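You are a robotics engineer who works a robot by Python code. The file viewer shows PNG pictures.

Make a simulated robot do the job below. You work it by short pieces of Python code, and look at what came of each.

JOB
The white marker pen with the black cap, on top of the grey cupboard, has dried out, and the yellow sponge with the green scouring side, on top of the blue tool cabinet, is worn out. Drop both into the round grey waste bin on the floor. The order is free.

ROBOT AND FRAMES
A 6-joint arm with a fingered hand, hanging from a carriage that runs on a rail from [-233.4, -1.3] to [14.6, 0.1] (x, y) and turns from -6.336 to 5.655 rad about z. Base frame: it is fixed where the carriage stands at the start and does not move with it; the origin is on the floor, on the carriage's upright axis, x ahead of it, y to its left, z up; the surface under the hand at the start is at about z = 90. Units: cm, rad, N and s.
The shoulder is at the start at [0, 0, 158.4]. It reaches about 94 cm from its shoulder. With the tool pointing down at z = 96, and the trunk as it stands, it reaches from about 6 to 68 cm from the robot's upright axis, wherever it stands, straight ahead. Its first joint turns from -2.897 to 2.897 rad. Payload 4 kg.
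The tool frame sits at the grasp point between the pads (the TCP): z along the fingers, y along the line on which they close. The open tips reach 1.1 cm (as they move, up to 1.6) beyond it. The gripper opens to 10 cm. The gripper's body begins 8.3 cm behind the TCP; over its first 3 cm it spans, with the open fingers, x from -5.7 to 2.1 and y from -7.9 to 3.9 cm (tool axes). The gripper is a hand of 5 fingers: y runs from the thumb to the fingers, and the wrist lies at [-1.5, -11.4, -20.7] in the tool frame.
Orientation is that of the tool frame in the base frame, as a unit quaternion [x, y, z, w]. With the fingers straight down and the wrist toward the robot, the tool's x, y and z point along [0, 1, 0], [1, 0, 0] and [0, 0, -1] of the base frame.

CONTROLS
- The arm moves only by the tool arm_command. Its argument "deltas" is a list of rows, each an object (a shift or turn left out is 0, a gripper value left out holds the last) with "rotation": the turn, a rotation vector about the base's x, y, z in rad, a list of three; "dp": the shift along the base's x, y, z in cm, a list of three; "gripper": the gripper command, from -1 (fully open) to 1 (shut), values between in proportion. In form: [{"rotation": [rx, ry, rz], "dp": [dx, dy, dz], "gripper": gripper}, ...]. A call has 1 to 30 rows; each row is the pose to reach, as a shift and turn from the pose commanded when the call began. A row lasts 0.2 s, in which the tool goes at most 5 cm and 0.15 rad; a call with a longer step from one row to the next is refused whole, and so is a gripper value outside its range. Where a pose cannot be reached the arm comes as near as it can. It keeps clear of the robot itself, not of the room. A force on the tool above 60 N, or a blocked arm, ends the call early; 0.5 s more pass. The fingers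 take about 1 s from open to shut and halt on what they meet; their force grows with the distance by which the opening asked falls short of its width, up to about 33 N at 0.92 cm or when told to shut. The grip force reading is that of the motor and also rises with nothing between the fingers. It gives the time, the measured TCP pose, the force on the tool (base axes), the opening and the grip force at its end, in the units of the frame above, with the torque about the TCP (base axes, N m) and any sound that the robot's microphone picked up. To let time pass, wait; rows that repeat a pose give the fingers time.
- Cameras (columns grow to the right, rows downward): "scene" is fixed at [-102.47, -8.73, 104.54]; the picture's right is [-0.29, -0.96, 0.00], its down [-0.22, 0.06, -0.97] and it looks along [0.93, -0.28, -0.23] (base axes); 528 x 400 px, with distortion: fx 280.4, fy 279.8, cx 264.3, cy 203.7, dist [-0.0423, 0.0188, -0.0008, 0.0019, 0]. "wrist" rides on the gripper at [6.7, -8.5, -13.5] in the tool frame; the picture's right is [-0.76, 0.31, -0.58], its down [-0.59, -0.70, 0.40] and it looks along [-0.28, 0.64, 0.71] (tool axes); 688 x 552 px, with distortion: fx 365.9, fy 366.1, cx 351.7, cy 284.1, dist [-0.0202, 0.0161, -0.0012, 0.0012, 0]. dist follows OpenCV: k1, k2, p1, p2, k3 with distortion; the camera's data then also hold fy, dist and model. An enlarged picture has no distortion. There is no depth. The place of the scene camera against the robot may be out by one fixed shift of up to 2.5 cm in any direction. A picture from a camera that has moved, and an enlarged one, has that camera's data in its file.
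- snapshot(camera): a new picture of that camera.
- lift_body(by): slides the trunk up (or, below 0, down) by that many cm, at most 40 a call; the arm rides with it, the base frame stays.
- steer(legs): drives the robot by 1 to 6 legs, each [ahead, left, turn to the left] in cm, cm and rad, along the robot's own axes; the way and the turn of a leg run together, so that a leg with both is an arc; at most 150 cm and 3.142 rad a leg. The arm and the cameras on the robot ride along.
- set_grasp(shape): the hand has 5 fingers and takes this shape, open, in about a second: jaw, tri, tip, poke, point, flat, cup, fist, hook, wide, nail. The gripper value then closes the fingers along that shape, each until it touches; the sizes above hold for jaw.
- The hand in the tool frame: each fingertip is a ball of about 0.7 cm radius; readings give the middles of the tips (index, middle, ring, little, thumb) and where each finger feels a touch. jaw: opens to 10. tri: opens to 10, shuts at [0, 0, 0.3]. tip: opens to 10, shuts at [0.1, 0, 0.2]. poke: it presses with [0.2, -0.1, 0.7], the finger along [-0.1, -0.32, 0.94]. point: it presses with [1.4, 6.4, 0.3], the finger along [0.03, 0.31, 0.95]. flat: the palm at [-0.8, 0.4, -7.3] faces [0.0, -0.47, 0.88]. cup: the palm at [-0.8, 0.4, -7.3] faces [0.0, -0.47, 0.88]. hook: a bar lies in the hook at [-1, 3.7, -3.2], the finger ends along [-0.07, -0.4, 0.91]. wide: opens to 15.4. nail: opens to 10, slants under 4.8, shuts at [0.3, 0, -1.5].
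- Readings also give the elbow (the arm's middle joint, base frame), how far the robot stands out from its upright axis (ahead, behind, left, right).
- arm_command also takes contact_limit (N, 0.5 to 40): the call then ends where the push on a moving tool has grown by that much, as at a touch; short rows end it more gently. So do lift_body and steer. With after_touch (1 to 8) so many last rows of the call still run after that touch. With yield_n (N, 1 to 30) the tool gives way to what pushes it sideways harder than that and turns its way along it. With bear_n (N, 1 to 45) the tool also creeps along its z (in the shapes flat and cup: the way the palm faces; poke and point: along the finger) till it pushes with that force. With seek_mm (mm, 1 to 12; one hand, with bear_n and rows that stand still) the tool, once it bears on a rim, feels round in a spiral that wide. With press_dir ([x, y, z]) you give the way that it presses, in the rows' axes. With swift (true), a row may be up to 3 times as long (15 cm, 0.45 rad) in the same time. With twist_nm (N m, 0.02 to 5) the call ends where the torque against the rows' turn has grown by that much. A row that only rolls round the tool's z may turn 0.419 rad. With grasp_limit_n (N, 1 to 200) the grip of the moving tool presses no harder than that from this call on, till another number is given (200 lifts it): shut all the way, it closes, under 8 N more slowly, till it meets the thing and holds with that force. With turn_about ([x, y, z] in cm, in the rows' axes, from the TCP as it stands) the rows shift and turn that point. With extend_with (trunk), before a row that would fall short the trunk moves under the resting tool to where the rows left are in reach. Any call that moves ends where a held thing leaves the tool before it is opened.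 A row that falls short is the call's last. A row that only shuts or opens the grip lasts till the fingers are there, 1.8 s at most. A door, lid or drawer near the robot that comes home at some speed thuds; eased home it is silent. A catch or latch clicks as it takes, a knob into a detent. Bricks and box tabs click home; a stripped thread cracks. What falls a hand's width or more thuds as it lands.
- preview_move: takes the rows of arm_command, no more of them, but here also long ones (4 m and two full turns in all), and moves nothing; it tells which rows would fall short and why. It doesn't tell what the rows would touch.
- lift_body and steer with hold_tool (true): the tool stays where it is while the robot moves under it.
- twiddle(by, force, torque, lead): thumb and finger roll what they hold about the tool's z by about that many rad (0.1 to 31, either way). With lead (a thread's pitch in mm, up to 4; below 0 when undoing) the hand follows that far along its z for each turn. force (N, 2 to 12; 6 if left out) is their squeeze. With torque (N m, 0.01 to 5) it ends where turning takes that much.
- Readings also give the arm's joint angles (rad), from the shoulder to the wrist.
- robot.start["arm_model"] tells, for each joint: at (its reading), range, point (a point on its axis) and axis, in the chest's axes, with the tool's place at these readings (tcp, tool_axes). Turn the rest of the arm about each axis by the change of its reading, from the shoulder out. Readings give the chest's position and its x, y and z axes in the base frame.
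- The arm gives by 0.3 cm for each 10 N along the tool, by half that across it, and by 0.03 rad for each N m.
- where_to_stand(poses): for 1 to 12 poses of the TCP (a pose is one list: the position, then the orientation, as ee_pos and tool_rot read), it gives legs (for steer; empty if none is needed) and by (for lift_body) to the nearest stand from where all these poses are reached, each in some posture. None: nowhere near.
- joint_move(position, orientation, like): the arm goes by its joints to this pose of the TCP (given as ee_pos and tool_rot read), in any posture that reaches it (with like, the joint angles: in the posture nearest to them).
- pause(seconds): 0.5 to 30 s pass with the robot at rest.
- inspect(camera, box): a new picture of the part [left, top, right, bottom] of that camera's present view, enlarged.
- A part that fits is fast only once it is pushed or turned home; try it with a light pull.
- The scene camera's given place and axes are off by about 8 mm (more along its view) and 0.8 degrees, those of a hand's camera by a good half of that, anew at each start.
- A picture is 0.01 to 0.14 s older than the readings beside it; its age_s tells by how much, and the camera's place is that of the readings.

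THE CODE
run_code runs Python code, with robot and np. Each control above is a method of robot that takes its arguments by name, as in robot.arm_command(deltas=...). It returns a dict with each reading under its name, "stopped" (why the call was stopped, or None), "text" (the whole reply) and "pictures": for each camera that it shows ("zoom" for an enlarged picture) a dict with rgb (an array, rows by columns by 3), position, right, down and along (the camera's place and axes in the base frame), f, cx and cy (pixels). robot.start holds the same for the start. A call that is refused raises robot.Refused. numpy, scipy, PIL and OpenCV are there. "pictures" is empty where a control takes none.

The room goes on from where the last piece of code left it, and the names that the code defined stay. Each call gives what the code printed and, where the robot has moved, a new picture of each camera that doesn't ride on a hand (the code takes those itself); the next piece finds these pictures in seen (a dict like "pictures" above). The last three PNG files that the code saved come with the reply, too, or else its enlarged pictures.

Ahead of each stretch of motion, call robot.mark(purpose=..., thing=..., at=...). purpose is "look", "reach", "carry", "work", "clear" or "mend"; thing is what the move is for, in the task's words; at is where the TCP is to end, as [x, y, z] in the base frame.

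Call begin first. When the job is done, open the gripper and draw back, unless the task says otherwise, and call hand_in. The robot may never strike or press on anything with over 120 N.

Request:
begin()

```text
The code runs in /workdir/runs/start0.
time_s: 0.0
ee_pos: [58.0, -32.15, 126.02]
tool_rot: [0.707, 0.707, 0.0, 0.0]
ft_force: [-0.3, -0.4, 0.6]
moment: [0.0, -0.01, -0.01]
opening: 9.99
finger_force: 0.1
shape: jaw
fingertips: [[0.62, 5.5, 0.04], [-1.1, 5.67, 0.38], [-2.86, 5.74, -0.03], [-4.39, 5.32, -2.09], [-0.01, -5.82, 0.33]]
joint angles: [0.761, 0.922, 0.0, 1.089, -1.443, -1.14, 0.78]
elbow: [23.21, -22.27, 139.02]
trunk travel left (down, up): [-53.7, 6.3]
robot x, y, heading: [0.28, 0.06, -0.001]
stands out: [65.1, 10.0, 10.0, 44.9]
chest position: [0.02, -0.01, 158.37]
chest axes: [[1.0, 0.0, 0.0], [0.0, 1.0, 0.0], [0.0, 0.0, 1.0]]
at 0 s; pictures: scene
```

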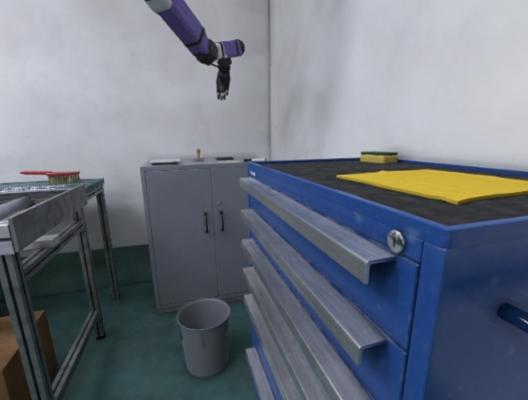

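```python
import numpy as np, cv2
from PIL import Image
print({k:(v if k!='pictures' else list(v)) for k,v in robot.start.items()})
w=robot.snapshot(camera='wrist')
print(w.keys())
p=w['pictures']['wrist']
print({k:v for k,v in p.items() if k!='rgb'})
Image.fromarray(p['rgb']).save('w0.png')
z=robot.inspect(camera='scene',box=[135,130,275,190])
zp=z['pictures']['zoom']; Image.fromarray(zp['rgb']).save('z0.png')
print({k:v for k,v in zp.items() if k!='rgb'})
z2=robot.inspect(camera='scene',box=[330,130,430,190])
zp2=z2['pictures']['zoom']; Image.fromarray(zp2['rgb']).save('z1.png')
print({k:v for k,v in zp2.items() if k!='rgb'})
```

```text
{'stopped': None, 'text': 'time_s: 0.0\nee_pos: [58.0, -32.15, 126.02]\ntool_rot: [0.707, 0.707, 0.0, 0.0]\nft_force: [-0.3, -0.4, 0.6]\nmoment: [0.0, -0.01, -0.01]\nopening: 9.99\nfinger_force: 0.1\nshape: jaw\nfingertips: [[0.62, 5.5, 0.04], [-1.1, 5.67, 0.38], [-2.86, 5.74, -0.03], [-4.39, 5.32, -2.09], [-0.01, -5.82, 0.33]]\njoint angles: [0.761, 0.922, 0.0, 1.089, -1.443, -1.14, 0.78]\nelbow: [23.21, -22.27, 139.02]\ntrunk travel left (down, up): [-53.7, 6.3]\nrobot x, y, heading: [0.28, 0.06, -0.001]\nstands out: [65.1, 10.0, 10.0, 44.9]\nchest position: [0.02, -0.01, 158.37]\nchest axes: [[1.0, 0.0, 0.0], [0.0, 1.0, 0.0], [0.0, 0.0, 1.0]]', 'time_s': 0.0, 'ee_pos': [58.0, -32.15, 126.02], 'tool_rot': [0.707, 0.707, 0.0, 0.0], 'ft_force': [-0.3, -0.4, 0.6], 'moment': [0.0, -0.01, -0.01], 'opening': 9.99, 'finger_force': 0.1, 'shape': 'jaw', 'fingertips': [[0.62, 5.5, 0.04], [-1.1, 5.67, 0.38], [-2.86, 5.74, -0.03], [-4.39, 5.32, -2.09], [-0.01, -5.82, 0.33]], 'joint angles': [0.761, 0.922, 0.0, 1.089, -1.443, -1.14, 0.78], 'elbow': [23.21, -22.27, 139.02], 'trunk travel left (down, up)': [-53.7, 6.3], 'robot x, y, heading': [0.28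, 0.06, -0.001], 'stands out': [65.1, 10.0, 10.0, 44.9], 'chest position': [0.02, -0.01, 158.37], 'chest axes': [[1.0, 0.0, 0.0], [0.0, 1.0, 0.0], [0.0, 0.0, 1.0]], 'pictures': ['scene', 'wrist'], 'arm_model': {'at': [0.76131, 0.92223, 0.0, 1.08978, -1.44374, -1.13953, 0.78051], 'range': [[-2.86234, 2.86234], [-1.15192, 2.16421], [0.0, 0.0], [0.03491, 2.56563], [-1.46608, 1.46608], [-2.00713, 2.00713], [-3.00197, 3.00197]], 'point': [[0.0, 0.0, 10.28], [0.0, 0.0, 0.0], [6.42, -6.12, -6.72], [23.05, -21.97, -19.43], [40.56, -38.65, -12.16], [46.55, -33.66, -11.73], [50.76, -33.67, -17.32]], 'axis': [[0.0, 0.0, -1.0], [-0.6899, -0.7239, 0.0], [0.0, 0.0, 0.0], [-0.6899, -0.7239, 0.0], [0.3091, -0.2946, -0.9042], [0.5619, -0.7105, 0.4236], [0.6016, -0.0006, -0.7988]], 'slides': [False, False, False, False, False, False, False], 'tcp': [57.97, -32.18, -32.43], 'tool_axes': [[0.0003, 1.0, -0.0005], [1.0, -0.0003, -0.0003], [-0.0003, -0.0005, -1.0]]}}
dict_keys(['stopped', 'text', 'taken', 'pictures'])
{'position': array([ 49.42, -25.74, 139.44]), 'right': array([ 0.3066, -0.7565,  0.5776]), 'down': array([-0.7033, -0.5889, -0.3981]), 'along': array([ 0.6414, -0.2842, -0.7126]), 'f': 365.9, 'cx': 351.7, 'cy': 284.1, 'fy': 366.1, 'dist': array([-0.0202,  0.0161, -0.0012,  0.0012,  0.    ]), 'model': 'radial', 'age_s': 0.032}
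{'position': array([-102.47,   -8.73,  104.54]), 'right': array([-0.2859, -0.9582,  0.    ]), 'down': array([-0.2171,  0.0648, -0.974 ]), 'along': array([ 0.9333, -0.2785, -0.2265]), 'f': 1045.1, 'cx': 488.1, 'cy': 364.2, 'age_s': 0.049}
{'position': array([-102.47,   -8.73,  104.54]), 'right': array([-0.2859, -0.9582,  0.    ]), 'down': array([-0.2171,  0.0648, -0.974 ]), 'along': array([ 0.9333, -0.2785, -0.2265]), 'f': 1456.2, 'cx': -341.5, 'cy': 429.0, 'age_s': 0.049}
at 0 s; pictures: w0.png, z0.png, z1.png
```

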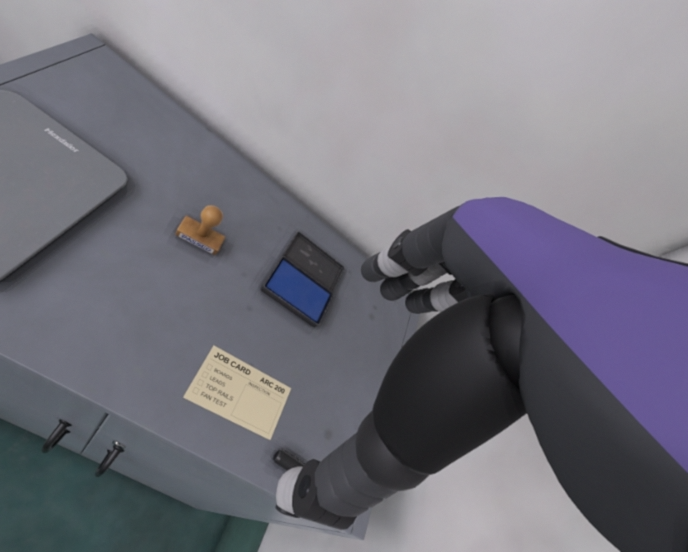

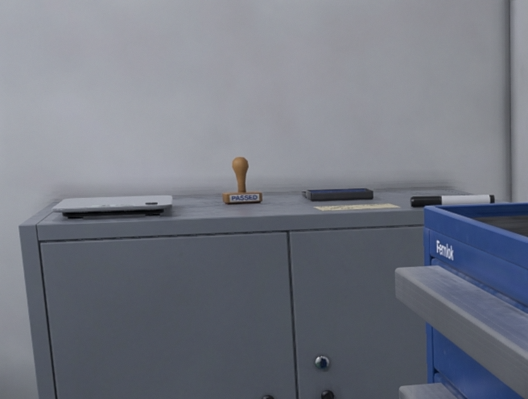

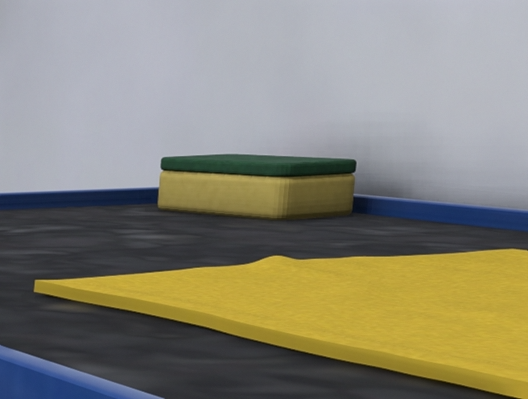

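```python
from scipy.spatial.transform import Rotation as R
def ray(p,u,v):
    if 'dist' in p and p.get('dist') is not None:
        K=np.array([[p['f'],0,p['cx']],[0,p.get('fy',p['f']),p['cy']],[0,0,1.]])
        x,y=cv2.undistortPoints(np.array([[[u,v]]],float),K,np.array(p['dist'],float))[0,0]
    else:
        x=(u-p['cx'])/p['f']; y=(v-p['cy'])/p['f']
    d=np.array(p['along'])+x*np.array(p['right'])+y*np.array(p['down'])
    return np.array(p['position'],float),d/np.linalg.norm(d)
def onz(p,u,v,z):
    o,d=ray(p,u,v); return o+d*(z-o[2])/d[2]
def tri(*rs):
    A=np.zeros((3,3));b=np.zeros(3)
    for o,d in rs:
        M=np.eye(3)-np.outer(d,d);A+=M;b+=M@o
    X=np.linalg.solve(A,b)
    return X,[round(float(np.linalg.norm(np.cross(X-o,d))),2) for o,d in rs]
def proj(p,X):
    X=np.array(X,float)-p['position']
    c=np.array([X@p['right'],X@p['down'],X@p['along']])
    if 'dist' in p:
        K=np.array([[p['f'],0,p['cx']],[0,p.get('fy',p['f']),p['cy']],[0,0,1.]])
        return cv2.projectPoints(c[None],np.zeros(3),np.zeros(3),K,np.array(p['dist'],float))[0].ravel()
    return np.array([p['cx']+p['f']*c[0]/c[2],p['cy']+p['f']*c[1]/c[2]])
def zoom(cam,box,name):
    q=robot.inspect(camera=cam,box=box)['pictures']['zoom']; Image.fromarray(q['rgb']).save(name); return q
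np.set_printoptions(precision=2,suppress=True)
W0=p; S0=robot.start['pictures']['scene']; Z0=zp; Z1=zp2
print('stamp knob',tri(ray(W0,211,215),ray(Z0,240,165)))
print('cap end',tri(ray(W0,277,456),ray(Z0,412,202)))
print('door gap',tri(ray(W0,108,413),ray(Z0,289,232)))
Z2=zoom('scene',[225,145,275,175],'z2.png')
Z3=zoom('wrist',[240,400,400,552],'z3.png')
Z4=zoom('scene',[150,280,270,390],'z4.png')
```

```text
stamp knob (array([ 81.53, -19.91,  97.33]), [0.01, 0.01])
cap end (array([ 60.84, -44.78,  92.05]), [0.12, 0.12])
door gap (array([ 57.03, -25.11,  88.31]), [0.01, 0.01])
at 0 s; pictures: z2.png, z3.png, z4.png
```

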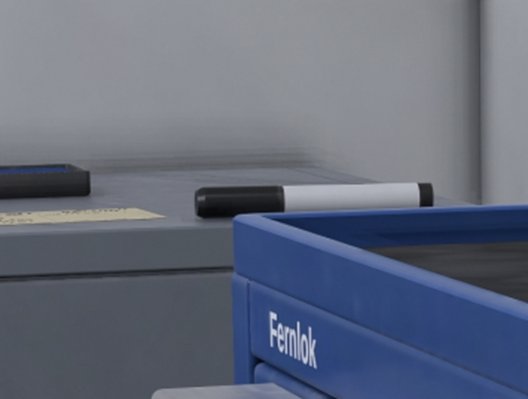

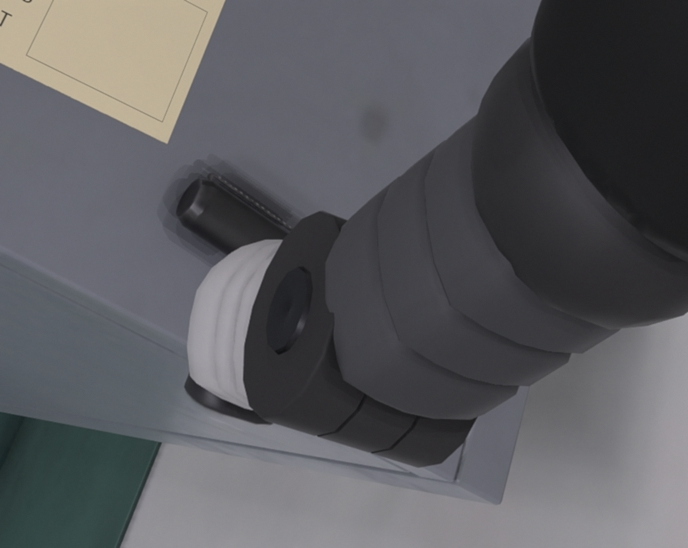

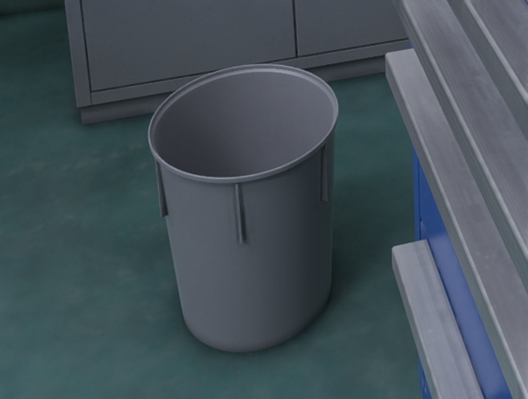

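```python
from scipy.optimize import least_squares
rim=[(148,135),(155,112),(180,87),(215,70),(260,63),(300,68),(325,83),(338,108),(332,135),(305,163),(270,177),(230,183),(190,178),(160,160)]
bot=[(186,325),(200,342),(235,353),(275,346),(310,325),(328,300)]
def circ(P):
    P=np.array(P)[:,:2]
    r=least_squares(lambda c:np.linalg.norm(P-c[:2],axis=1)-c[2],[*P.mean(0),10]); return r.x,np.abs(r.fun).max()
print('bottom',circ([onz(Z4,u,v,0) for u,v in bot]))
for h in (24,28,30,32,34,36): print(h,circ([onz(Z4,u,v,h) for u,v in rim]))
# cupboard
for nm,uv in dict(bl=(82,124),).items(): print(nm,onz(Z4,*uv,0))
for z in (90,91):
    print('z',z,'card',[onz(W0,*uv,z) for uv in [(213,346),(291,389),(270,439),(183,397)]])
    print(' corners',[onz(W0,*uv,z) for uv in [(93,34),(365,539)]], 'cap',onz(Z3,187,198,z+0.9),onz(Z3,250,238,z+0.9))
print('card corner',tri(ray(Z3,168,143),ray(Z2,166,217)))
print('cap end',tri(ray(Z3,187,198),ray(Z2,196,203)))
for x in (58,60,62,64):
    o,d=ray(Z2,433,194); print(x,o+d*(x-o[0])/d[0])
Z5=zoom('scene',[230,140,528,400],'z5.png')
Image.fromarray(cv2.resize(S0['rgb'],None,fx=2.5,fy=2.5,interpolation=cv2.INTER_CUBIC)).save('s0.png')
```

```text
bottom (array([ 13.56, -14.61,  10.  ]), np.float64(0.08861190693480658))
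24 (array([ 17.69, -14.64,  12.89]), np.float64(0.5273006006801406))
28 (array([ 11.72, -14.35,  12.25]), np.float64(0.5011123416726981))
30 (array([  8.73, -14.2 ,  11.93]), np.float64(0.4880182117870646))
32 (array([  5.75, -14.06,  11.61]), np.float64(0.47492408148847076))
34 (array([  2.77, -13.91,  11.29]), np.float64(0.4618299523309357))
36 (array([ -0.22, -13.76,  10.97]), np.float64(0.44873582430991554))
bl [59.68 10.92  0.  ]
z 90 card [array([ 69.44, -30.49,  90.  ]), array([ 70.2 , -43.28,  90.  ]), array([ 62.76, -43.57,  90.  ]), array([ 61.97, -30.92,  90.  ])]
 corners [array([102.02,  12.46,  90.  ]), array([ 57.49, -62.64,  90.  ])] cap [ 61.16 -44.91  90.9 ] [ 61.02 -47.86  90.9 ]
z 91 card [array([ 69.03, -30.4 ,  91.  ]), array([ 69.78, -42.93,  91.  ]), array([ 62.49, -43.21,  91.  ]), array([ 61.72, -30.82,  91.  ])]
 corners [array([100.95,  11.69,  91.  ]), array([ 57.33, -61.89,  91.  ])] cap [ 60.92 -44.52  91.9 ] [ 60.78 -47.4   91.9 ]
card corner (array([ 62.38, -43.25,  91.22]), [0.02, 0.02])
cap end (array([ 60.87, -44.57,  92.05]), [0.11, 0.11])
58 [ 58.   -57.65  92.51]
60 [ 60.   -58.26  92.36]
62 [ 62.   -58.87  92.21]
64 [ 64.   -59.48  92.06]
at 0 s; pictures: z5.png, s0.png
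```

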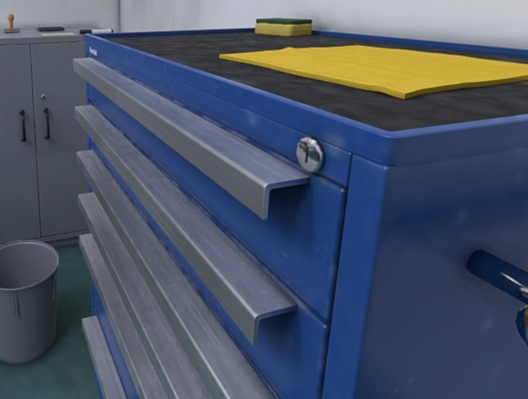

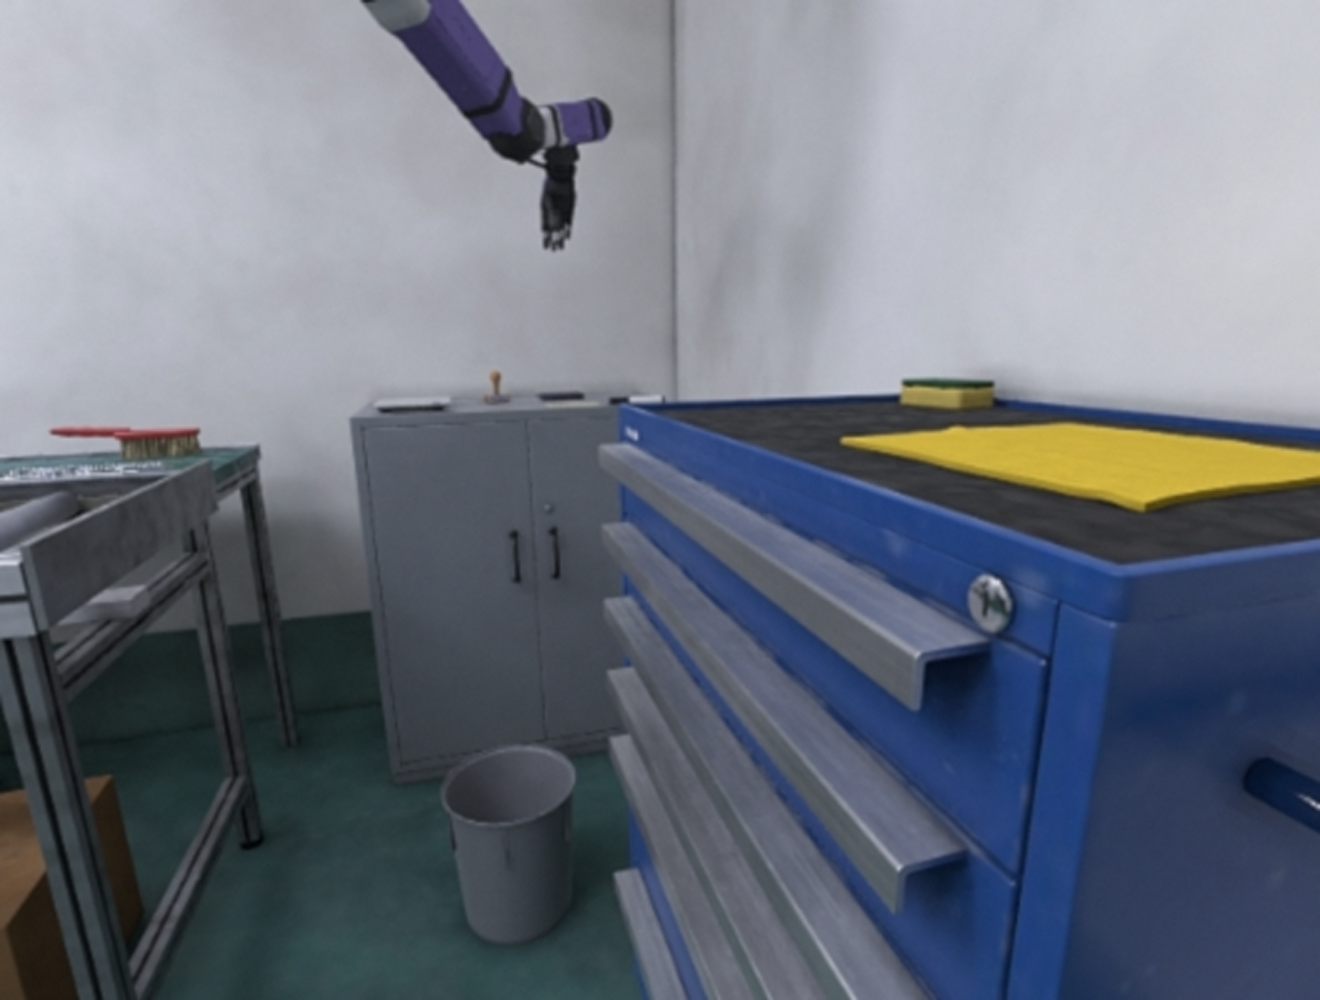

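```python
o,d=ray(S0,270,100); print('room corner',o+d*(103-o[0])/d[0])
for h in (96,97,98,99,100):
    print(h,'front far',onz(Z2,235,216,h),'front near',onz(Z5,392,137,h),'back far',onz(Z1,230,186,h),'back',onz(Z1,528,211,h),'sponge',onz(Z1,280,219,h-1),onz(Z1,158,209,h-1),onz(Z1,353,214,h-1))
q0=[0.7071,0.7071,0,0]
def qz(a): return (R.from_rotvec([0,0,a])*R.from_quat(q0)).as_quat().tolist()
for nm,P in dict(marker=[[60.8,-51.5,92]+q0,[60.8,-51.5,104]+q0],bin=[[13.5,-14.6,35]+q0],bin45=[[13.5,-14.6,45]+q0]).items():
    print(nm,robot.where_to_stand(poses=P)['text'])
print(robot.preview_move(deltas=[{'dp':[2.8,-19.3,-22]},{'dp':[2.8,-19.3,-34]}])['text'])
```

```text
room corner [103.   -74.33 132.28]
96 front far [  2.98 -33.38  96.  ] front near [-83.09 -33.23  96.  ] back far [ 11.99 -97.56  96.  ] back [-18.32 -99.79  96.  ] sponge [ -9.04 -85.99  95.  ] [  1.89 -82.91  95.  ] [ -6.83 -94.68  95.  ]
97 front far [ -9.36 -30.49  97.  ] front near [-85.36 -30.36  97.  ] back far [ -1.41 -87.16  97.  ] back [-28.17 -89.13  97.  ] sponge [-18.84 -77.89  96.  ] [ -9.05 -75.13  96.  ] [-16.86 -85.67  96.  ]
98 front far [-21.71 -27.6   98.  ] front near [-87.63 -27.49  98.  ] back far [-14.82 -76.76  98.  ] back [-38.03 -78.46  98.  ] sponge [-28.63 -69.79  97.  ] [-19.99 -67.36  97.  ] [-26.88 -76.66  97.  ]
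99 front far [-34.06 -24.72  99.  ] front near [-89.9  -24.62  99.  ] back far [-28.22 -66.36  99.  ] back [-47.88 -67.8   99.  ] sponge [-38.42 -61.7   98.  ] [-30.93 -59.58  98.  ] [-36.91 -67.65  98.  ]
100 front far [-46.41 -21.83 100.  ] front near [-92.17 -21.75 100.  ] back far [-41.62 -55.95 100.  ] back [-57.73 -57.14 100.  ] sponge [-48.22 -53.6   99.  ] [-41.87 -51.81  99.  ] [-46.93 -58.64  99.  ]
marker legs: [[14.27, 0.08, 0.0]]
by: -40.0
bin legs: []
by: -50.0
bin45 legs: []
by: -40.0
would fall short: row 1, 2 (row 1: the arm is stretched; short by 14.0 cm and 0.0 rad; no clear posture reaches the last pose from here; with extend_with the robot looks for a place from which the rows are in reach)
fingertips at the last pose, as now bent (base frame): [[66.3, -50.9, 91.9], [66.5, -52.6, 91.5], [66.5, -54.3, 91.9], [66.1, -55.8, 94.0], [55.0, -51.5, 91.6]]
at 0 s; pictures: scene
```

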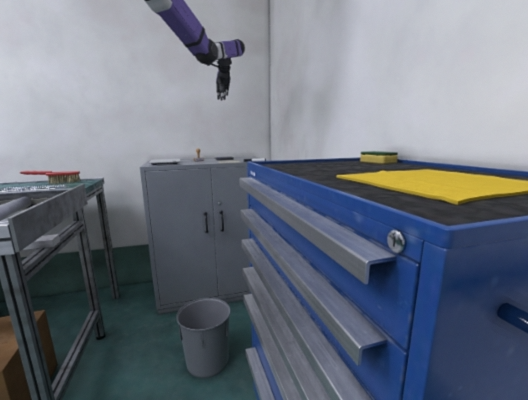

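```python
AM=robot.start['arm_model']
at=np.array(AM['at']);RG=np.array(AM['range']);PT=np.array(AM['point']);AX=np.array(AM['axis'])
T0=np.array(AM['tcp']);R0=np.array(AM['tool_axes']).T
J=[0,1,3,4,5,6]
def fk(q):
    Rm=np.eye(3);t=np.zeros(3);pts=[]
    for i in J:
        pts.append(Rm@PT[i]+t)
        a=AX[i]/np.linalg.norm(AX[i])
        Ri=R.from_rotvec(a*(q[i]-at[i])).as_matrix()
        t=t+Rm@(PT[i]-Ri@PT[i]);Rm=Rm@Ri
    return Rm@T0+t,Rm@R0,np.array(pts)
def ik(pos,Rt,chest,head=0,seed=None):
    Rh=R.from_rotvec([0,0,head]).as_matrix()
    pl=Rh.T@(np.array(pos,float)-chest);Rl=Rh.T@Rt
    s=np.array(at if seed is None else seed,float)
    def f(x):
        q=np.zeros(7);q[J]=x;p_,r_,_=fk(q)
        return np.r_[p_-pl,30*R.from_matrix(r_@Rl.T).as_rotvec()]
    r=least_squares(f,np.clip(s[J],RG[J,0]+1e-4,RG[J,1]-1e-4),bounds=(RG[J,0],RG[J,1]))
    q=np.zeros(7);q[J]=r.x
    return q,np.linalg.norm(r.fun),(Rh@fk(q)[2].T).T+chest
Rd=R.from_quat(q0).as_matrix()
def Rz(a): return R.from_rotvec([0,0,a]).as_matrix()
def allik(pos,Rt,chest,head=0,n=25):
    rs=np.random.RandomState(0);out=[]
    for k in range(n):
        s=at if k==0 else rs.uniform(RG[:,0],RG[:,1])
        q,e,pts=ik(pos,Rt,chest,head,s)
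        if e<0.05 and not any(np.abs(q-o[0]).max()<0.05 for o in out): out.append((q,pts))
    return out
for cx,cz in [(0,158.4),(14.3,158.4),(14.3,148),(14.3,138),(14.3,128),(14.3,118),(0,138),(0,128),(0,118)]:
    for z in (104,92):
        q,e,pts=ik([60.8,-51.5,z],Rd,np.array([cx,0,cz]))
        print(cx,cz,z,q,round(e,2),'elbow',pts[2])
```

```text
0 158.4 104 [ 0.85  1.02  0.    0.19 -0.45 -0.55 -0.44] 9.01 elbow [ 22.3  -25.15 142.22]
0 158.4 92 [ 0.82  0.88  0.    0.2  -0.36 -0.41 -0.51] 14.25 elbow [ 21.04 -22.73 137.61]
14.3 158.4 104 [ 1.05  1.    0.    0.15 -0.66 -0.63 -0.5 ] 2.72 elbow [ 30.77 -28.96 141.61]
14.3 158.4 92 [ 1.02  0.84  0.    0.19 -0.51 -0.47 -0.62] 7.9 elbow [ 30.02 -25.66 136.35]
14.3 148 104 [ 1.08  1.09  0.    0.28 -0.89 -0.82 -0.25] 0.0 elbow [ 30.59 -30.6  134.22]
14.3 148 92 [ 1.05  0.98  0.    0.16 -0.64 -0.61 -0.52] 3.3 elbow [ 30.68 -28.53 130.41]
14.3 138 104 [ 1.1   1.14  0.    0.53 -1.22 -0.96  0.15] 0.0 elbow [ 30.23 -31.45 125.81]
14.3 138 92 [ 1.07  1.14  0.    0.11 -0.78 -0.73 -0.38] 0.21 elbow [ 31.16 -30.99 125.89]
14.3 128 104 [ 1.11  1.32  0.    0.49 -1.43 -1.    0.39] 0.0 elbow [ 30.75 -32.99 122.28]
14.3 128 92 [ 1.1   1.11  0.    0.51 -1.17 -0.95  0.08] 0.0 elbow [ 30.17 -31.12 114.92]
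14.3 118 104 [ 1.11  1.57  0.    0.25 -1.46 -1.    0.42] 0.0 elbow [ 30.84 -33.21 121.9 ]
14.3 118 92 [ 1.11  1.27  0.    0.51 -1.4  -0.99  0.36] 0.0 elbow [ 30.65 -32.74 110.75]
0 138 104 [ 0.88  1.32  0.    0.13 -0.66 -0.79 -0.23] 4.07 elbow [ 23.58 -28.36 132.39]
0 138 92 [ 0.86  1.14  0.    0.17 -0.53 -0.66 -0.36] 6.34 elbow [ 23.   -26.71 125.79]
0 128 104 [ 0.89  1.48  0.    0.08 -0.76 -0.88 -0.11] 3.55 elbow [ 23.55 -28.92 128.41]
0 128 92 [ 0.87  1.29  0.    0.14 -0.64 -0.77 -0.25] 4.32 elbow [ 23.52 -28.15 121.23]
0 118 104 [ 0.89  1.64  0.    0.03 -0.85 -0.95  0.01] 4.2 elbow [ 23.04 -28.65 124.28]
0 118 92 [ 0.89  1.45  0.    0.09 -0.74 -0.86 -0.13] 3.56 elbow [ 23.6  -28.88 117.19]
at 0 s; pictures: none, as the robot has not moved
```

```python
for cx in (14.3,0,-15,-30):
  for cz in (106,112):
    for yaw in (0,-0.8,-1.57):
        q,e,pts=ik([13.5,-14.6,33],Rz(yaw)@Rd,np.array([cx,0,cz]),0,[1,0,0,1,0,0,0])
        print(cx,cz,yaw,q,round(e,2),'elbow',pts[2],'wr',pts[3],pts[5])
print()
for cx in (14.3,0,-15,-30):
  for cz in (125,135):
    for yaw in (-1.3,-2.87,0.27):
        S=allik([-29,-67,100],Rz(yaw)@Rd,np.array([cx,0,cz]),0,8)
        print(cx,cz,yaw,[(s[0],s[1][3]) for s in S])
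```

```text
14.3 106 0 [ 2.57 -0.14  0.    1.15 -1.47 -1.25 -1.19] 2.61 elbow [15.59  0.83 68.73] wr [-0.46 -9.46 52.17] [  7.17 -16.42  46.01]
14.3 106 -0.8 [ 2.86 -0.39  0.    1.46 -1.28 -1.04 -0.92] 2.47 elbow [24.59  2.95 70.27] wr [ 5.25 -2.6  55.  ] [  8.27 -13.07  48.15]
14.3 106 -1.57 [ 0.7  -0.75  0.    1.65  0.53 -0.4   0.54] 0.0 elbow [-2.91 14.37 76.19] wr [10.42  3.24 57.85] [11.99 -7.39 48.11]
14.3 112 0 [ 2.59 -0.1   0.    0.96 -1.18 -1.22 -1.52] 0.0 elbow [14.23 -0.04 74.7 ] wr [ 0.18 -8.78 55.62] [  6.29 -16.1   48.11]
14.3 112 -0.8 [ 2.86 -0.33  0.    1.19 -1.01 -0.94 -1.25] 1.76 elbow [22.29  2.29 75.63] wr [ 6.4  -2.27 56.55] [  8.02 -12.29  48.1 ]
14.3 112 -1.57 [ 0.64 -0.62  0.    1.36  0.53 -0.28  0.66] 0.0 elbow [-0.63 11.05 79.65] wr [10.67  2.69 58.68] [11.99 -7.39 48.11]
0 106 0 [ 1.92 -0.32  0.    1.42 -1.26 -0.93 -0.81] 0.0 elbow [ 2.78  7.7  69.61] wr [ -4.17 -11.55  54.81] [  6.29 -16.1   48.11]
0 106 -0.8 [ 1.35 -0.6   0.    1.64 -0.36 -0.45 -0.3 ] 0.0 elbow [-3.91 17.33 73.2 ] wr [ 0.43 -1.87 57.38] [  7.4  -10.47  48.11]
0 106 -1.57 [-0.37 -0.43  0.    1.48  1.22 -0.93  0.89] 0.0 elbow [-11.3   -4.41  70.72] wr [ 7.14  2.79 55.04] [11.99 -7.39 48.11]
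0 112 0 [ 1.86 -0.25  0.    1.13 -1.   -0.81 -1.08] 0.0 elbow [ 1.53  5.18 75.09] wr [ -3.27 -11.09  56.38] [  6.29 -16.1   48.11]
0 112 -0.8 [ 1.31 -0.49  0.    1.36 -0.31 -0.28 -0.33] 0.0 elbow [-3.65 13.54 77.44] wr [ 0.7  -2.57 58.48] [  7.4  -10.47  48.11]
0 112 -1.57 [-0.29 -0.35  0.    1.2   0.97 -0.79  1.12] 0.0 elbow [-8.72 -2.57 75.82] wr [ 6.98  2.06 56.59] [11.99 -7.39 48.11]
-15 106 0 [ 0.96 -0.22  0.    1.4  -0.67 -0.65 -0.4 ] 0.0 elbow [-17.49   3.59  68.95] wr [ -5.14 -14.22  56.01] [  6.29 -16.1   48.11]
-15 106 -0.8 [ 0.22 -0.31  0.    1.48  0.41 -0.58  0.25] 0.0 elbow [-22.45   1.64  69.49] wr [-1.34 -3.01 56.44] [  7.4  -10.47  48.11]
-15 106 -1.57 [-0.15 -0.04  0.    1.18  1.17 -0.87  0.69] 0.0 elbow [-12.71   0.35  68.77] wr [ 8.19  3.52 54.95] [11.99 -7.39 48.11]
-15 112 0 [ 0.94 -0.12  0.    1.09 -0.58 -0.47 -0.54] 0.0 elbow [-15.43   0.58  74.7 ] wr [ -4.54 -14.27  57.42] [  6.29 -16.1   48.11]
-15 112 -0.8 [ 0.23 -0.21  0.    1.18  0.36 -0.39  0.33] 0.0 elbow [-18.86   0.92  74.91] wr [-0.8  -3.39 57.8 ] [  7.4  -10.47  48.11]
-15 112 -1.57 [-0.12  0.05  0.    0.84  0.93 -0.73  0.98] 0.0 elbow [-9.39  0.65 75.13] wr [ 7.66  2.63 56.6 ] [11.99 -7.39 48.11]
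-30 106 0 [ 0.55  0.1   0.    1.08 -0.38 -0.57 -0.24] 0.0 elbow [-23.67  -3.85  69.44] wr [ -5.16 -15.1   56.45] [  6.29 -16.1   48.11]
-30 106 -0.8 [ 0.11  0.09  0.    1.09  0.48 -0.59  0.3 ] 0.0 elbow [-22.99  -0.78  69.37] wr [-1.49 -3.15 56.34] [  7.4  -10.47  48.11]
-30 106 -1.57 [-0.07  0.48  0.    0.43  0.92 -0.72  0.94] 0.0 elbow [-9.59  1.49 74.81] wr [ 7.82  2.77 56.57] [11.99 -7.39 48.11]
-30 112 0 [ 0.53  0.26  0.    0.63 -0.33 -0.3  -0.34] 0.0 elbow [-18.73  -6.68  77.07] wr [ -4.13 -15.33  58.37] [  6.29 -16.1   48.11]
-30 112 -0.8 [ 0.12  0.24  0.    0.65  0.41 -0.33  0.43] 0.0 elbow [-17.54  -1.56  76.87] wr [-0.67 -3.67 58.21] [  7.4  -10.47  48.11]
-30 112 -1.57 [-0.03  0.54  0.    0.16  0.73 -0.53  1.16] 3.12 elbow [-7.69  0.69 82.11] wr [ 5.52  1.1  60.59] [ 9.73 -7.96 50.39]

14.3 125 -1.3 []
14.3 125 -2.87 []
14.3 125 0.27 []
14.3 135 -1.3 []
14.3 135 -2.87 []
14.3 135 0.27 []
0 125 -1.3 [(array([ 2.22,  1.31,  0.  ,  0.44, -1.15, -1.02,  0.28]), array([-37.32, -49.61, 120.1 ]))]
0 125 -2.87 [(array([ 1.74,  1.38,  0.  ,  0.3 ,  1.26, -0.96, -0.17]), array([-10.66, -61.45, 120.44]))]
0 125 0.27 []
0 135 -1.3 [(array([ 2.2 ,  1.16,  0.  ,  0.43, -0.93, -0.94,  0.03]), array([-35.78, -48.93, 120.58]))]
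0 135 -2.87 [(array([ 1.75,  1.23,  0.  ,  0.29,  1.05, -0.9 ,  0.08]), array([-11.03, -59.93, 120.91]))]
0 135 0.27 []
-15 125 -1.3 []
-15 125 -2.87 []
-15 125 0.27 []
-15 135 -1.3 [(array([ 2.01,  0.9 ,  0.  ,  1.02, -1.18, -1.13,  0.55]), array([-38.86, -50.81, 119.69]))]
-15 135 -2.87 [(array([ 1.5 ,  1.17,  0.  ,  0.41,  1.39, -0.93, -0.02]), array([-10.84, -60.54, 120.67]))]
-15 135 0.27 []
-30 125 -1.3 [(array([ 1.5 ,  0.94,  0.  ,  1.32,  1.19, -1.7 , -1.35]), array([-26.41, -53.7 , 118.88]))]
-30 125 -2.87 []
-30 125 0.27 []
-30 135 -1.3 [(array([ 1.76,  0.79,  0.  ,  1.24, -1.12, -1.27,  0.72]), array([-39.82, -52.07, 119.17]))]
-30 135 -2.87 []
-30 135 0.27 []
at 0 s; pictures: none, as the robot has not moved
```

```python
ST={}
def show(r):
    global ST
    ST=r
    print({k:r.get(k) for k in ('stopped','time_s','ee_pos','tool_rot','ft_force','opening','finger_force','joint angles','elbow','chest position','robot x, y, heading')})
    return r
def rows_to(pos,Rt=None,grip=None,v=4.0,w=0.12,via=(),st=None,ease=True):
    st=st or ST
    p0=np.array(st['ee_pos'],float);Ra=R.from_quat(st['tool_rot'])
    rv=np.zeros(3) if Rt is None else (R.from_matrix(Rt)*Ra.inv()).as_rotvec()
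    C=np.array([p0]+[np.array(x,float) for x in via]+[np.array(pos,float)])
    t=np.linspace(0,1,200)
    from math import comb
    n=len(C)-1
    B=sum(comb(n,i)*(t**i*(1-t)**(n-i))[:,None]*C[i] for i in range(n+1))
    s=np.r_[0,np.cumsum(np.linalg.norm(np.diff(B,axis=0),axis=1))];L=s[-1]
    k=1.25 if ease else 1
    N=int(max(1,np.ceil(k*max(L/v,np.linalg.norm(rv)/w))))
    rows=[]
    for i in range(1,N+1):
        u=i/N
        if ease: u=0.5*u+0.5*(3*u*u-2*u**3)
        P=np.array([np.interp(u*L,s,B[:,j]) for j in range(3)]) if L>1e-6 else p0
        row={'dp':(P-p0).tolist(),'rotation':(rv*u).tolist()}
        if grip is not None: row['gripper']=grip
        rows.append(row)
    return rows
robot.mark(purpose='reach',thing='white marker pen with the black cap',at=[60.7,-51.3,104])
show(robot.steer(legs=[[14.2,0.0,0.0]]))
rows=rows_to([60.7,-51.3,130],Rd,grip=0.0)
pv=robot.preview_move(deltas=rows);print(pv['text'])
if 'would fall short' not in pv['text']:
    show(robot.arm_command(deltas=rows))
    show(robot.lift_body(by=-26))
    print(ST['text'])
    W1=robot.snapshot(camera='wrist')['pictures']['wrist'];Image.fromarray(W1['rgb']).save('w1.png')
```

```text
{'stopped': None, 'time_s': 1.5, 'ee_pos': [71.99, -32.21, 125.96], 'tool_rot': [0.708, 0.707, 0.0, 0.0], 'ft_force': [0.8, 0.3, 1.0], 'opening': 9.99, 'finger_force': 0.2, 'joint angles': [0.761, 0.923, 0.0, 1.089, -1.443, -1.14, 0.78], 'elbow': [37.07, -22.09, 138.84], 'chest position': [14.08, 0.04, 158.45], 'robot x, y, heading': [14.35, 0.15, 0.002]}
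would fall short: row 2, 3, 4, 5 (row 2: joint 4 at its end (1 is at the shoulder); short by 1.8 cm and 0.0 rad; another posture of the arm reaches the last pose; with extend_with the robot looks for a place from which the rows are in reach)
fingertips at the last pose, as now bent (base frame): [[66.2, -50.7, 130.0], [66.4, -52.4, 129.6], [66.4, -54.1, 130.0], [66.0, -55.6, 132.1], [54.9, -51.3, 129.7]]
at 2 s; pictures: scene
```

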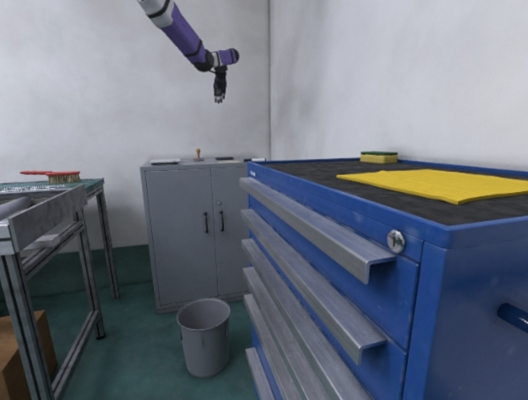

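```python
W1=robot.snapshot(camera='wrist')['pictures']['wrist'];Image.fromarray(W1['rgb']).save('w1.png')
def simrows(rows,st=None,verbose=True):
    st=st or ST
    q=np.array(st['joint angles']);ch=np.array(st['chest position']);hd=st['robot x, y, heading'][2]
    Ra=R.from_quat(st['tool_rot'])
    for i,r in enumerate(rows):
        P=np.array(st['ee_pos'])+r.get('dp',[0,0,0]);Rt=(R.from_rotvec(r.get('rotation',[0,0,0]))*Ra).as_matrix()
        q,e,pts=ik(P,Rt,ch,hd,q)
        if verbose: print(i,P,q,round(e,2),'elb',pts[2],'wr',pts[3],pts[4])
    return q
for end,via in (([60.7,-51.3,128],[[71,-45,126]]),([60.7,-51.3,126],[[70,-44,126]])):
    rows=rows_to(end,Rd,grip=0.0,via=via);simrows(rows);print(robot.preview_move(deltas=rows)['text'])
```

```text
0 [ 71.78 -34.15 125.98] [ 0.79  0.94  0.    1.03 -1.4  -1.12  0.7 ] 0.0 elb [ 36.81 -22.85 139.72] wr [ 54.03 -40.17 146.14] [ 60.35 -35.63 146.67]
1 [ 71.27 -36.87 126.05] [ 0.83  0.98  0.    0.95 -1.34 -1.1   0.6 ] 0.0 elb [ 36.38 -24.14 140.87] wr [ 53.14 -42.3  146.12] [ 59.84 -38.35 146.74]
2 [ 70.29 -40.02 126.2 ] [ 0.87  1.02  0.    0.85 -1.29 -1.07  0.5 ] 0.0 elb [ 35.74 -25.71 142.34] wr [ 51.81 -44.79 146.26] [ 58.87 -41.51 146.9 ]
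3 [ 68.75 -43.24 126.48] [ 0.92  1.07  0.    0.75 -1.26 -1.04  0.41] 0.0 elb [ 34.84 -27.37 143.98] wr [ 50.01 -47.39 146.57] [ 57.33 -44.73 147.17]
4 [ 66.71 -46.16 126.85] [ 0.98  1.12  0.    0.66 -1.25 -1.02  0.33] 0.0 elb [ 33.68 -28.95 145.52] wr [ 47.81 -49.82 147.03] [ 55.29 -47.65 147.55]
5 [ 64.44 -48.53 127.28] [ 1.03  1.15  0.    0.6  -1.26 -1.    0.29] 0.0 elb [ 32.39 -30.28 146.76] wr [ 45.45 -51.88 147.55] [ 53.02 -50.02 147.98]
6 [ 62.31 -50.24 127.69] [ 1.07  1.17  0.    0.56 -1.29 -0.99  0.27] 0.0 elb [ 31.17 -31.29 147.6 ] wr [ 43.27 -53.45 148.02] [ 50.88 -51.73 148.39]
7 [ 60.7 -51.3 128. ] [ 1.1   1.19  0.    0.54 -1.32 -0.98  0.26] 0.0 elb [ 30.25 -31.94 148.08] wr [ 41.66 -54.47 148.37] [ 49.28 -52.79 148.7 ]
every row is in reach
fingertips at the last pose, as now bent (base frame): [[66.2, -50.7, 128.0], [66.4, -52.4, 127.6], [66.4, -54.1, 128.0], [66.0, -55.6, 130.1], [54.9, -51.3, 127.7]]
0 [ 71.62 -34.08 125.97] [ 0.79  0.94  0.    1.04 -1.41 -1.12  0.71] 0.0 elb [ 36.74 -22.84 139.62] wr [ 53.91 -40.16 146.15] [ 60.19 -35.56 146.66]
1 [ 70.92 -36.69 125.97] [ 0.83  0.97  0.    0.97 -1.37 -1.1   0.63] 0.0 elb [ 36.2  -24.1  140.58] wr [ 52.86 -42.26 146.09] [ 59.49 -38.18 146.67]
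2 [ 69.78 -39.73 125.98] [ 0.88  1.01  0.    0.88 -1.33 -1.07  0.53] 0.0 elb [ 35.45 -25.59 141.78] wr [ 51.39 -44.69 146.08] [ 58.36 -41.21 146.68]
3 [ 68.19 -42.85 125.99] [ 0.93  1.05  0.    0.79 -1.3  -1.05  0.44] 0.0 elb [ 34.48 -27.15 143.09] wr [ 49.53 -47.21 146.11] [ 56.76 -44.33 146.69]
4 [ 66.23 -45.75 126.  ] [ 0.98  1.08  0.    0.71 -1.28 -1.02  0.36] 0.0 elb [ 33.33 -28.65 144.37] wr [ 47.37 -49.56 146.19] [ 54.8  -47.24 146.69]
5 [ 64.12 -48.21 126.  ] [ 1.03  1.12  0.    0.64 -1.27 -1.    0.29] 0.0 elb [ 32.11 -29.93 145.49] wr [ 45.13 -51.56 146.27] [ 52.7 -49.7 146.7]
6 [ 62.17 -50.08 126.  ] [ 1.07  1.14  0.    0.58 -1.26 -0.98  0.24] 0.0 elb [ 30.99 -30.93 146.36] wr [ 43.09 -53.1  146.34] [ 50.74 -51.57 146.7 ]
7 [ 60.7 -51.3 126. ] [ 1.1   1.16  0.    0.54 -1.27 -0.97  0.2 ] 0.0 elb [ 30.15 -31.59 146.93] wr [ 41.58 -54.1  146.39] [ 49.28 -52.79 146.7 ]
every row is in reach
fingertips at the last pose, as now bent (base frame): [[66.2, -50.7, 126.0], [66.4, -52.4, 125.6], [66.4, -54.1, 126.0], [66.0, -55.6, 128.1], [54.9, -51.3, 125.7]]
at 2 s; pictures: scene, w1.png
```

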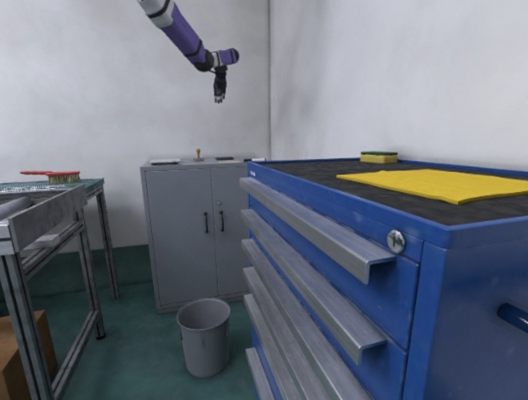

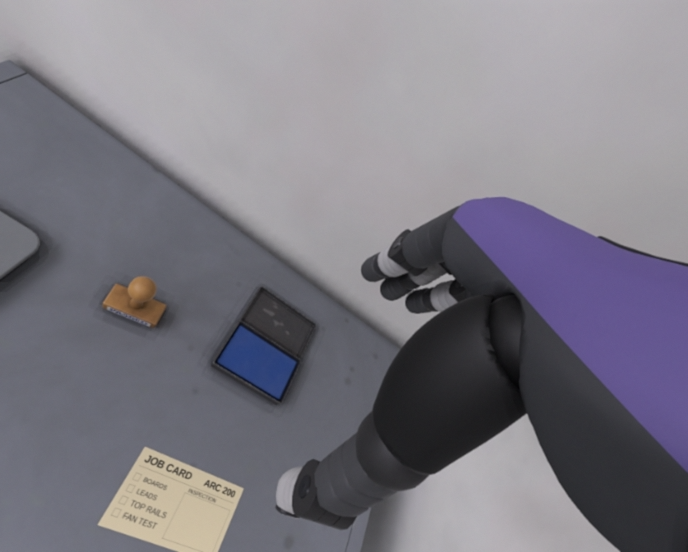

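```python
robot.mark(purpose='reach',thing='white marker pen with the black cap',at=[60.7,-51.3,103])
rows=rows_to([60.7,-51.3,128],Rd,grip=0.0,via=[[71,-45,126]])
show(robot.arm_command(deltas=rows))
W2=robot.snapshot(camera='wrist')['pictures']['wrist'];Image.fromarray(W2['rgb']).save('w2.png')
show(robot.lift_body(by=-25))
print(ST['text'])
W3=robot.snapshot(camera='wrist')['pictures']['wrist'];Image.fromarray(W3['rgb']).save('w3.png')
```

```text
{'stopped': None, 'time_s': 3.6, 'ee_pos': [60.61, -51.26, 127.8], 'tool_rot': [0.708, 0.707, 0.0, 0.0], 'ft_force': [-0.4, 0.1, -0.4], 'opening': 5.06, 'finger_force': 0.1, 'joint angles': [1.103, 1.187, 0.0, 0.548, -1.319, -0.983, 0.265], 'elbow': [30.28, -31.74, 147.93], 'chest position': [14.15, 0.24, 158.29], 'robot x, y, heading': [13.77, 0.18, -0.002]}
{'stopped': None, 'time_s': 7.2, 'ee_pos': [60.6, -51.33, 103.02], 'tool_rot': [0.708, 0.707, 0.0, 0.0], 'ft_force': [-0.7, -0.5, 0.0], 'opening': 5.06, 'finger_force': 0.1, 'joint angles': [1.103, 1.183, 0.0, 0.55, -1.318, -0.983, 0.264], 'elbow': [30.05, -31.63, 123.06], 'chest position': [14.01, 0.03, 133.65], 'robot x, y, heading': [13.77, 0.18, -0.002]}
time_s: 7.2
ee_pos: [60.6, -51.33, 103.02]
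tool_rot: [0.708, 0.707, 0.0, 0.0]
ft_force: [-0.7, -0.5, 0.0]
moment: [0.02, 0.0, -0.01]
opening: 5.06
finger_force: 0.1
shape: jaw
fingertips: [[0.64, 3.22, 0.29], [-1.12, 3.23, 0.39], [-2.73, 3.34, 0.13], [-4.26, 3.41, -1.25], [-0.02, -3.33, 0.32]]
joint angles: [1.103, 1.183, 0.0, 0.55, -1.318, -0.983, 0.264]
elbow: [30.05, -31.63, 123.06]
trunk travel left (down, up): [-28.7, 31.3]
robot x, y, heading: [13.77, 0.18, -0.002]
stands out: [52.9, 9.5, 9.5, 59.5]
chest position: [14.01, 0.03, 133.65]
chest axes: [[1.0, -0.0022, 0.0], [0.0022, 1.0, 0.0001], [0.0, -0.0001, 1.0]]
at 7 s; pictures: scene, w2.png, w3.png
```

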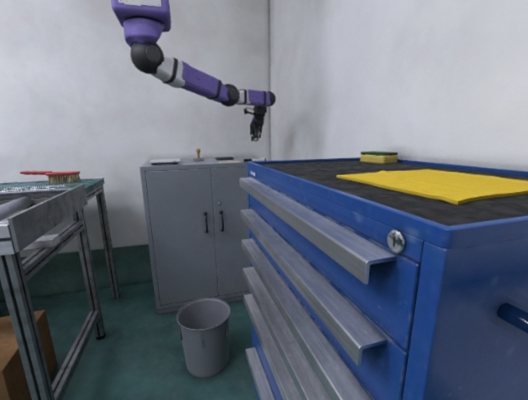

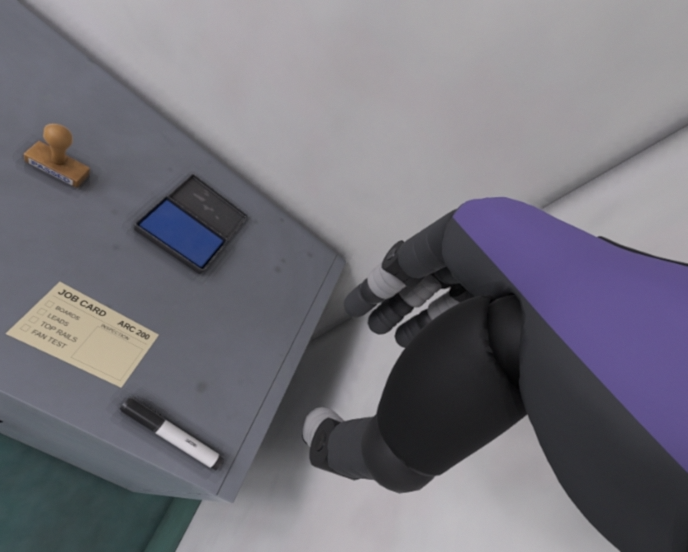

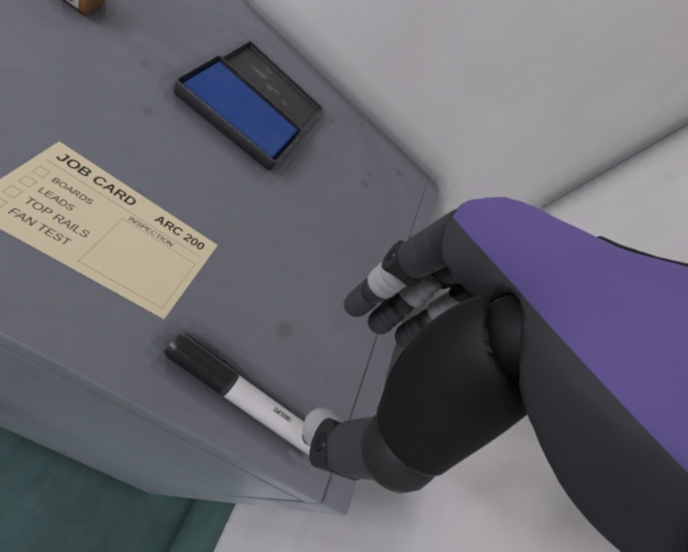

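```python
Z6=zoom('wrist',[145,300,345,480],'z6.png')
print('card br',tri(ray(W0,270,439),ray(W2,121.5,387),ray(W3,163.5,319)))
print('card tr',tri(ray(W0,291.5,389),ray(W1,242.5,488),ray(W2,158.5,335),ray(W3,217.5,245)))
print('card tl',tri(ray(W0,213.5,345.5),ray(W1,145.5,447),ray(W2,59.5,281.5),ray(W3,58.5,141.5)))
print('spot',tri(ray(W0,327,434),ray(W2,201.5,386),ray(W3,284.5,329)))
for z in (91.5,92):
    print(z,'W2',onz(W2,124,406,z),onz(W2,160,427,z),onz(W2,219,463,z),'W3',onz(W3,171,346,z),onz(W3,230,385,z),onz(W3,303,436,z))
im=W2['rgb'][370:490,100:250];Image.fromarray(cv2.resize(im,None,fx=5,fy=5,interpolation=cv2.INTER_CUBIC)).save('c2.png')
```

```text
card br (array([ 62.58, -43.46,  90.06]), [0.17, 0.08, 0.18])
card tr (array([ 70.16, -43.  ,  89.92]), [0.36, 0.32, 0.07, 0.07])
card tl (array([ 69.41, -30.34,  90.  ]), [0.2, 0.09, 0.08, 0.12])
spot (array([ 67.27, -51.33,  89.97]), [0.07, 0.13, 0.13])
91.5 W2 [ 60.74 -44.92  91.5 ] [ 60.57 -49.56  91.5 ] [ 60.12 -57.86  91.5 ] W3 [ 60.58 -44.94  91.5 ] [ 60.39 -49.51  91.5 ] [ 59.94 -55.89  91.5 ]
92 W2 [ 60.65 -44.92  92.  ] [ 60.49 -49.51  92.  ] [ 60.04 -57.73  92.  ] W3 [ 60.41 -44.94  92.  ] [ 60.22 -49.41  92.  ] [ 59.78 -55.67  92.  ]
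at 7 s; pictures: z6.png, c2.png
```

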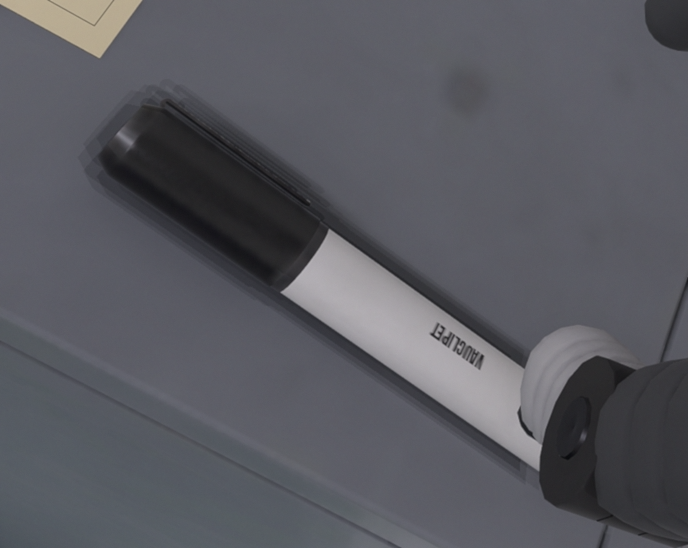

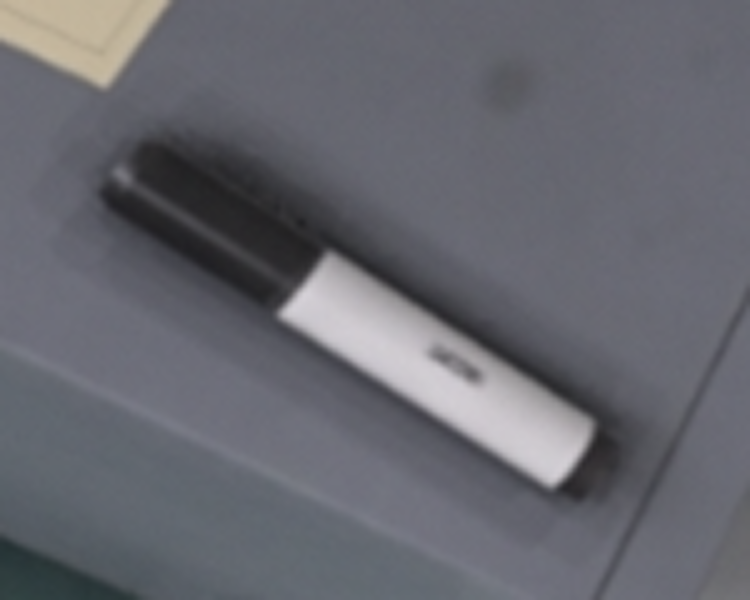

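```python
Rm_=Rz(-0.052)@Rd
robot.mark(purpose='reach',thing='white marker pen with the black cap',at=[60.45,-51.3,91.25])
rows=rows_to([60.45,-51.3,91.25],Rm_,grip=0.15,v=2.2,via=[[60.45,-51.3,98]])
pv=robot.preview_move(deltas=rows);print(pv['text'])
if 'would fall short' not in pv['text']:
    show(robot.arm_command(deltas=rows));print(ST['text'])
    W4=robot.snapshot(camera='wrist')['pictures']['wrist'];Image.fromarray(W4['rgb']).save('w4.png')
```

```text
every row is in reach
fingertips at the last pose, as now bent (base frame): [[63.6, -50.8, 90.8], [63.5, -52.5, 90.8], [63.6, -54.1, 91.1], [63.6, -55.7, 92.5], [57.1, -51.1, 90.9]]
{'stopped': None, 'time_s': 9.0, 'ee_pos': [60.41, -51.33, 91.17], 'tool_rot': [0.726, 0.687, 0.0, 0.001], 'ft_force': [0.3, 0.7, 0.9], 'opening': 4.34, 'finger_force': 0.0, 'joint angles': [1.086, 1.009, 0.0, 0.517, -0.984, -0.899, -0.065], 'elbow': [29.62, -29.48, 116.86], 'chest position': [14.01, 0.02, 133.65], 'robot x, y, heading': [13.77, 0.18, -0.002]}
time_s: 9.0
ee_pos: [60.41, -51.33, 91.17]
tool_rot: [0.726, 0.687, 0.0, 0.001]
ft_force: [0.3, 0.7, 0.9]
moment: [0.02, 0.02, 0.0]
opening: 4.34
finger_force: 0.0
shape: jaw
fingertips: [[0.53, 2.87, 0.44], [-1.14, 2.88, 0.33], [-2.72, 2.93, 0.12], [-4.28, 2.99, -1.21], [0.0, -3.0, 0.17]]
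touch: [-, -, -, -, [0.42, -3.18, 1.25]]
joint angles: [1.086, 1.009, 0.0, 0.517, -0.984, -0.899, -0.065]
elbow: [29.62, -29.48, 116.86]
joints allow a turn about the tool's z of: [0.698, 0.0]
trunk travel left (down, up): [-28.7, 31.3]
robot x, y, heading: [13.77, 0.18, -0.002]
stands out: [52.5, 9.6, 9.8, 57.7]
chest position: [14.01, 0.02, 133.65]
chest axes: [[1.0, -0.0022, 0.0], [0.0022, 1.0, 0.0], [0.0, 0.0, 1.0]]
at 9 s; pictures: scene, w4.png
```

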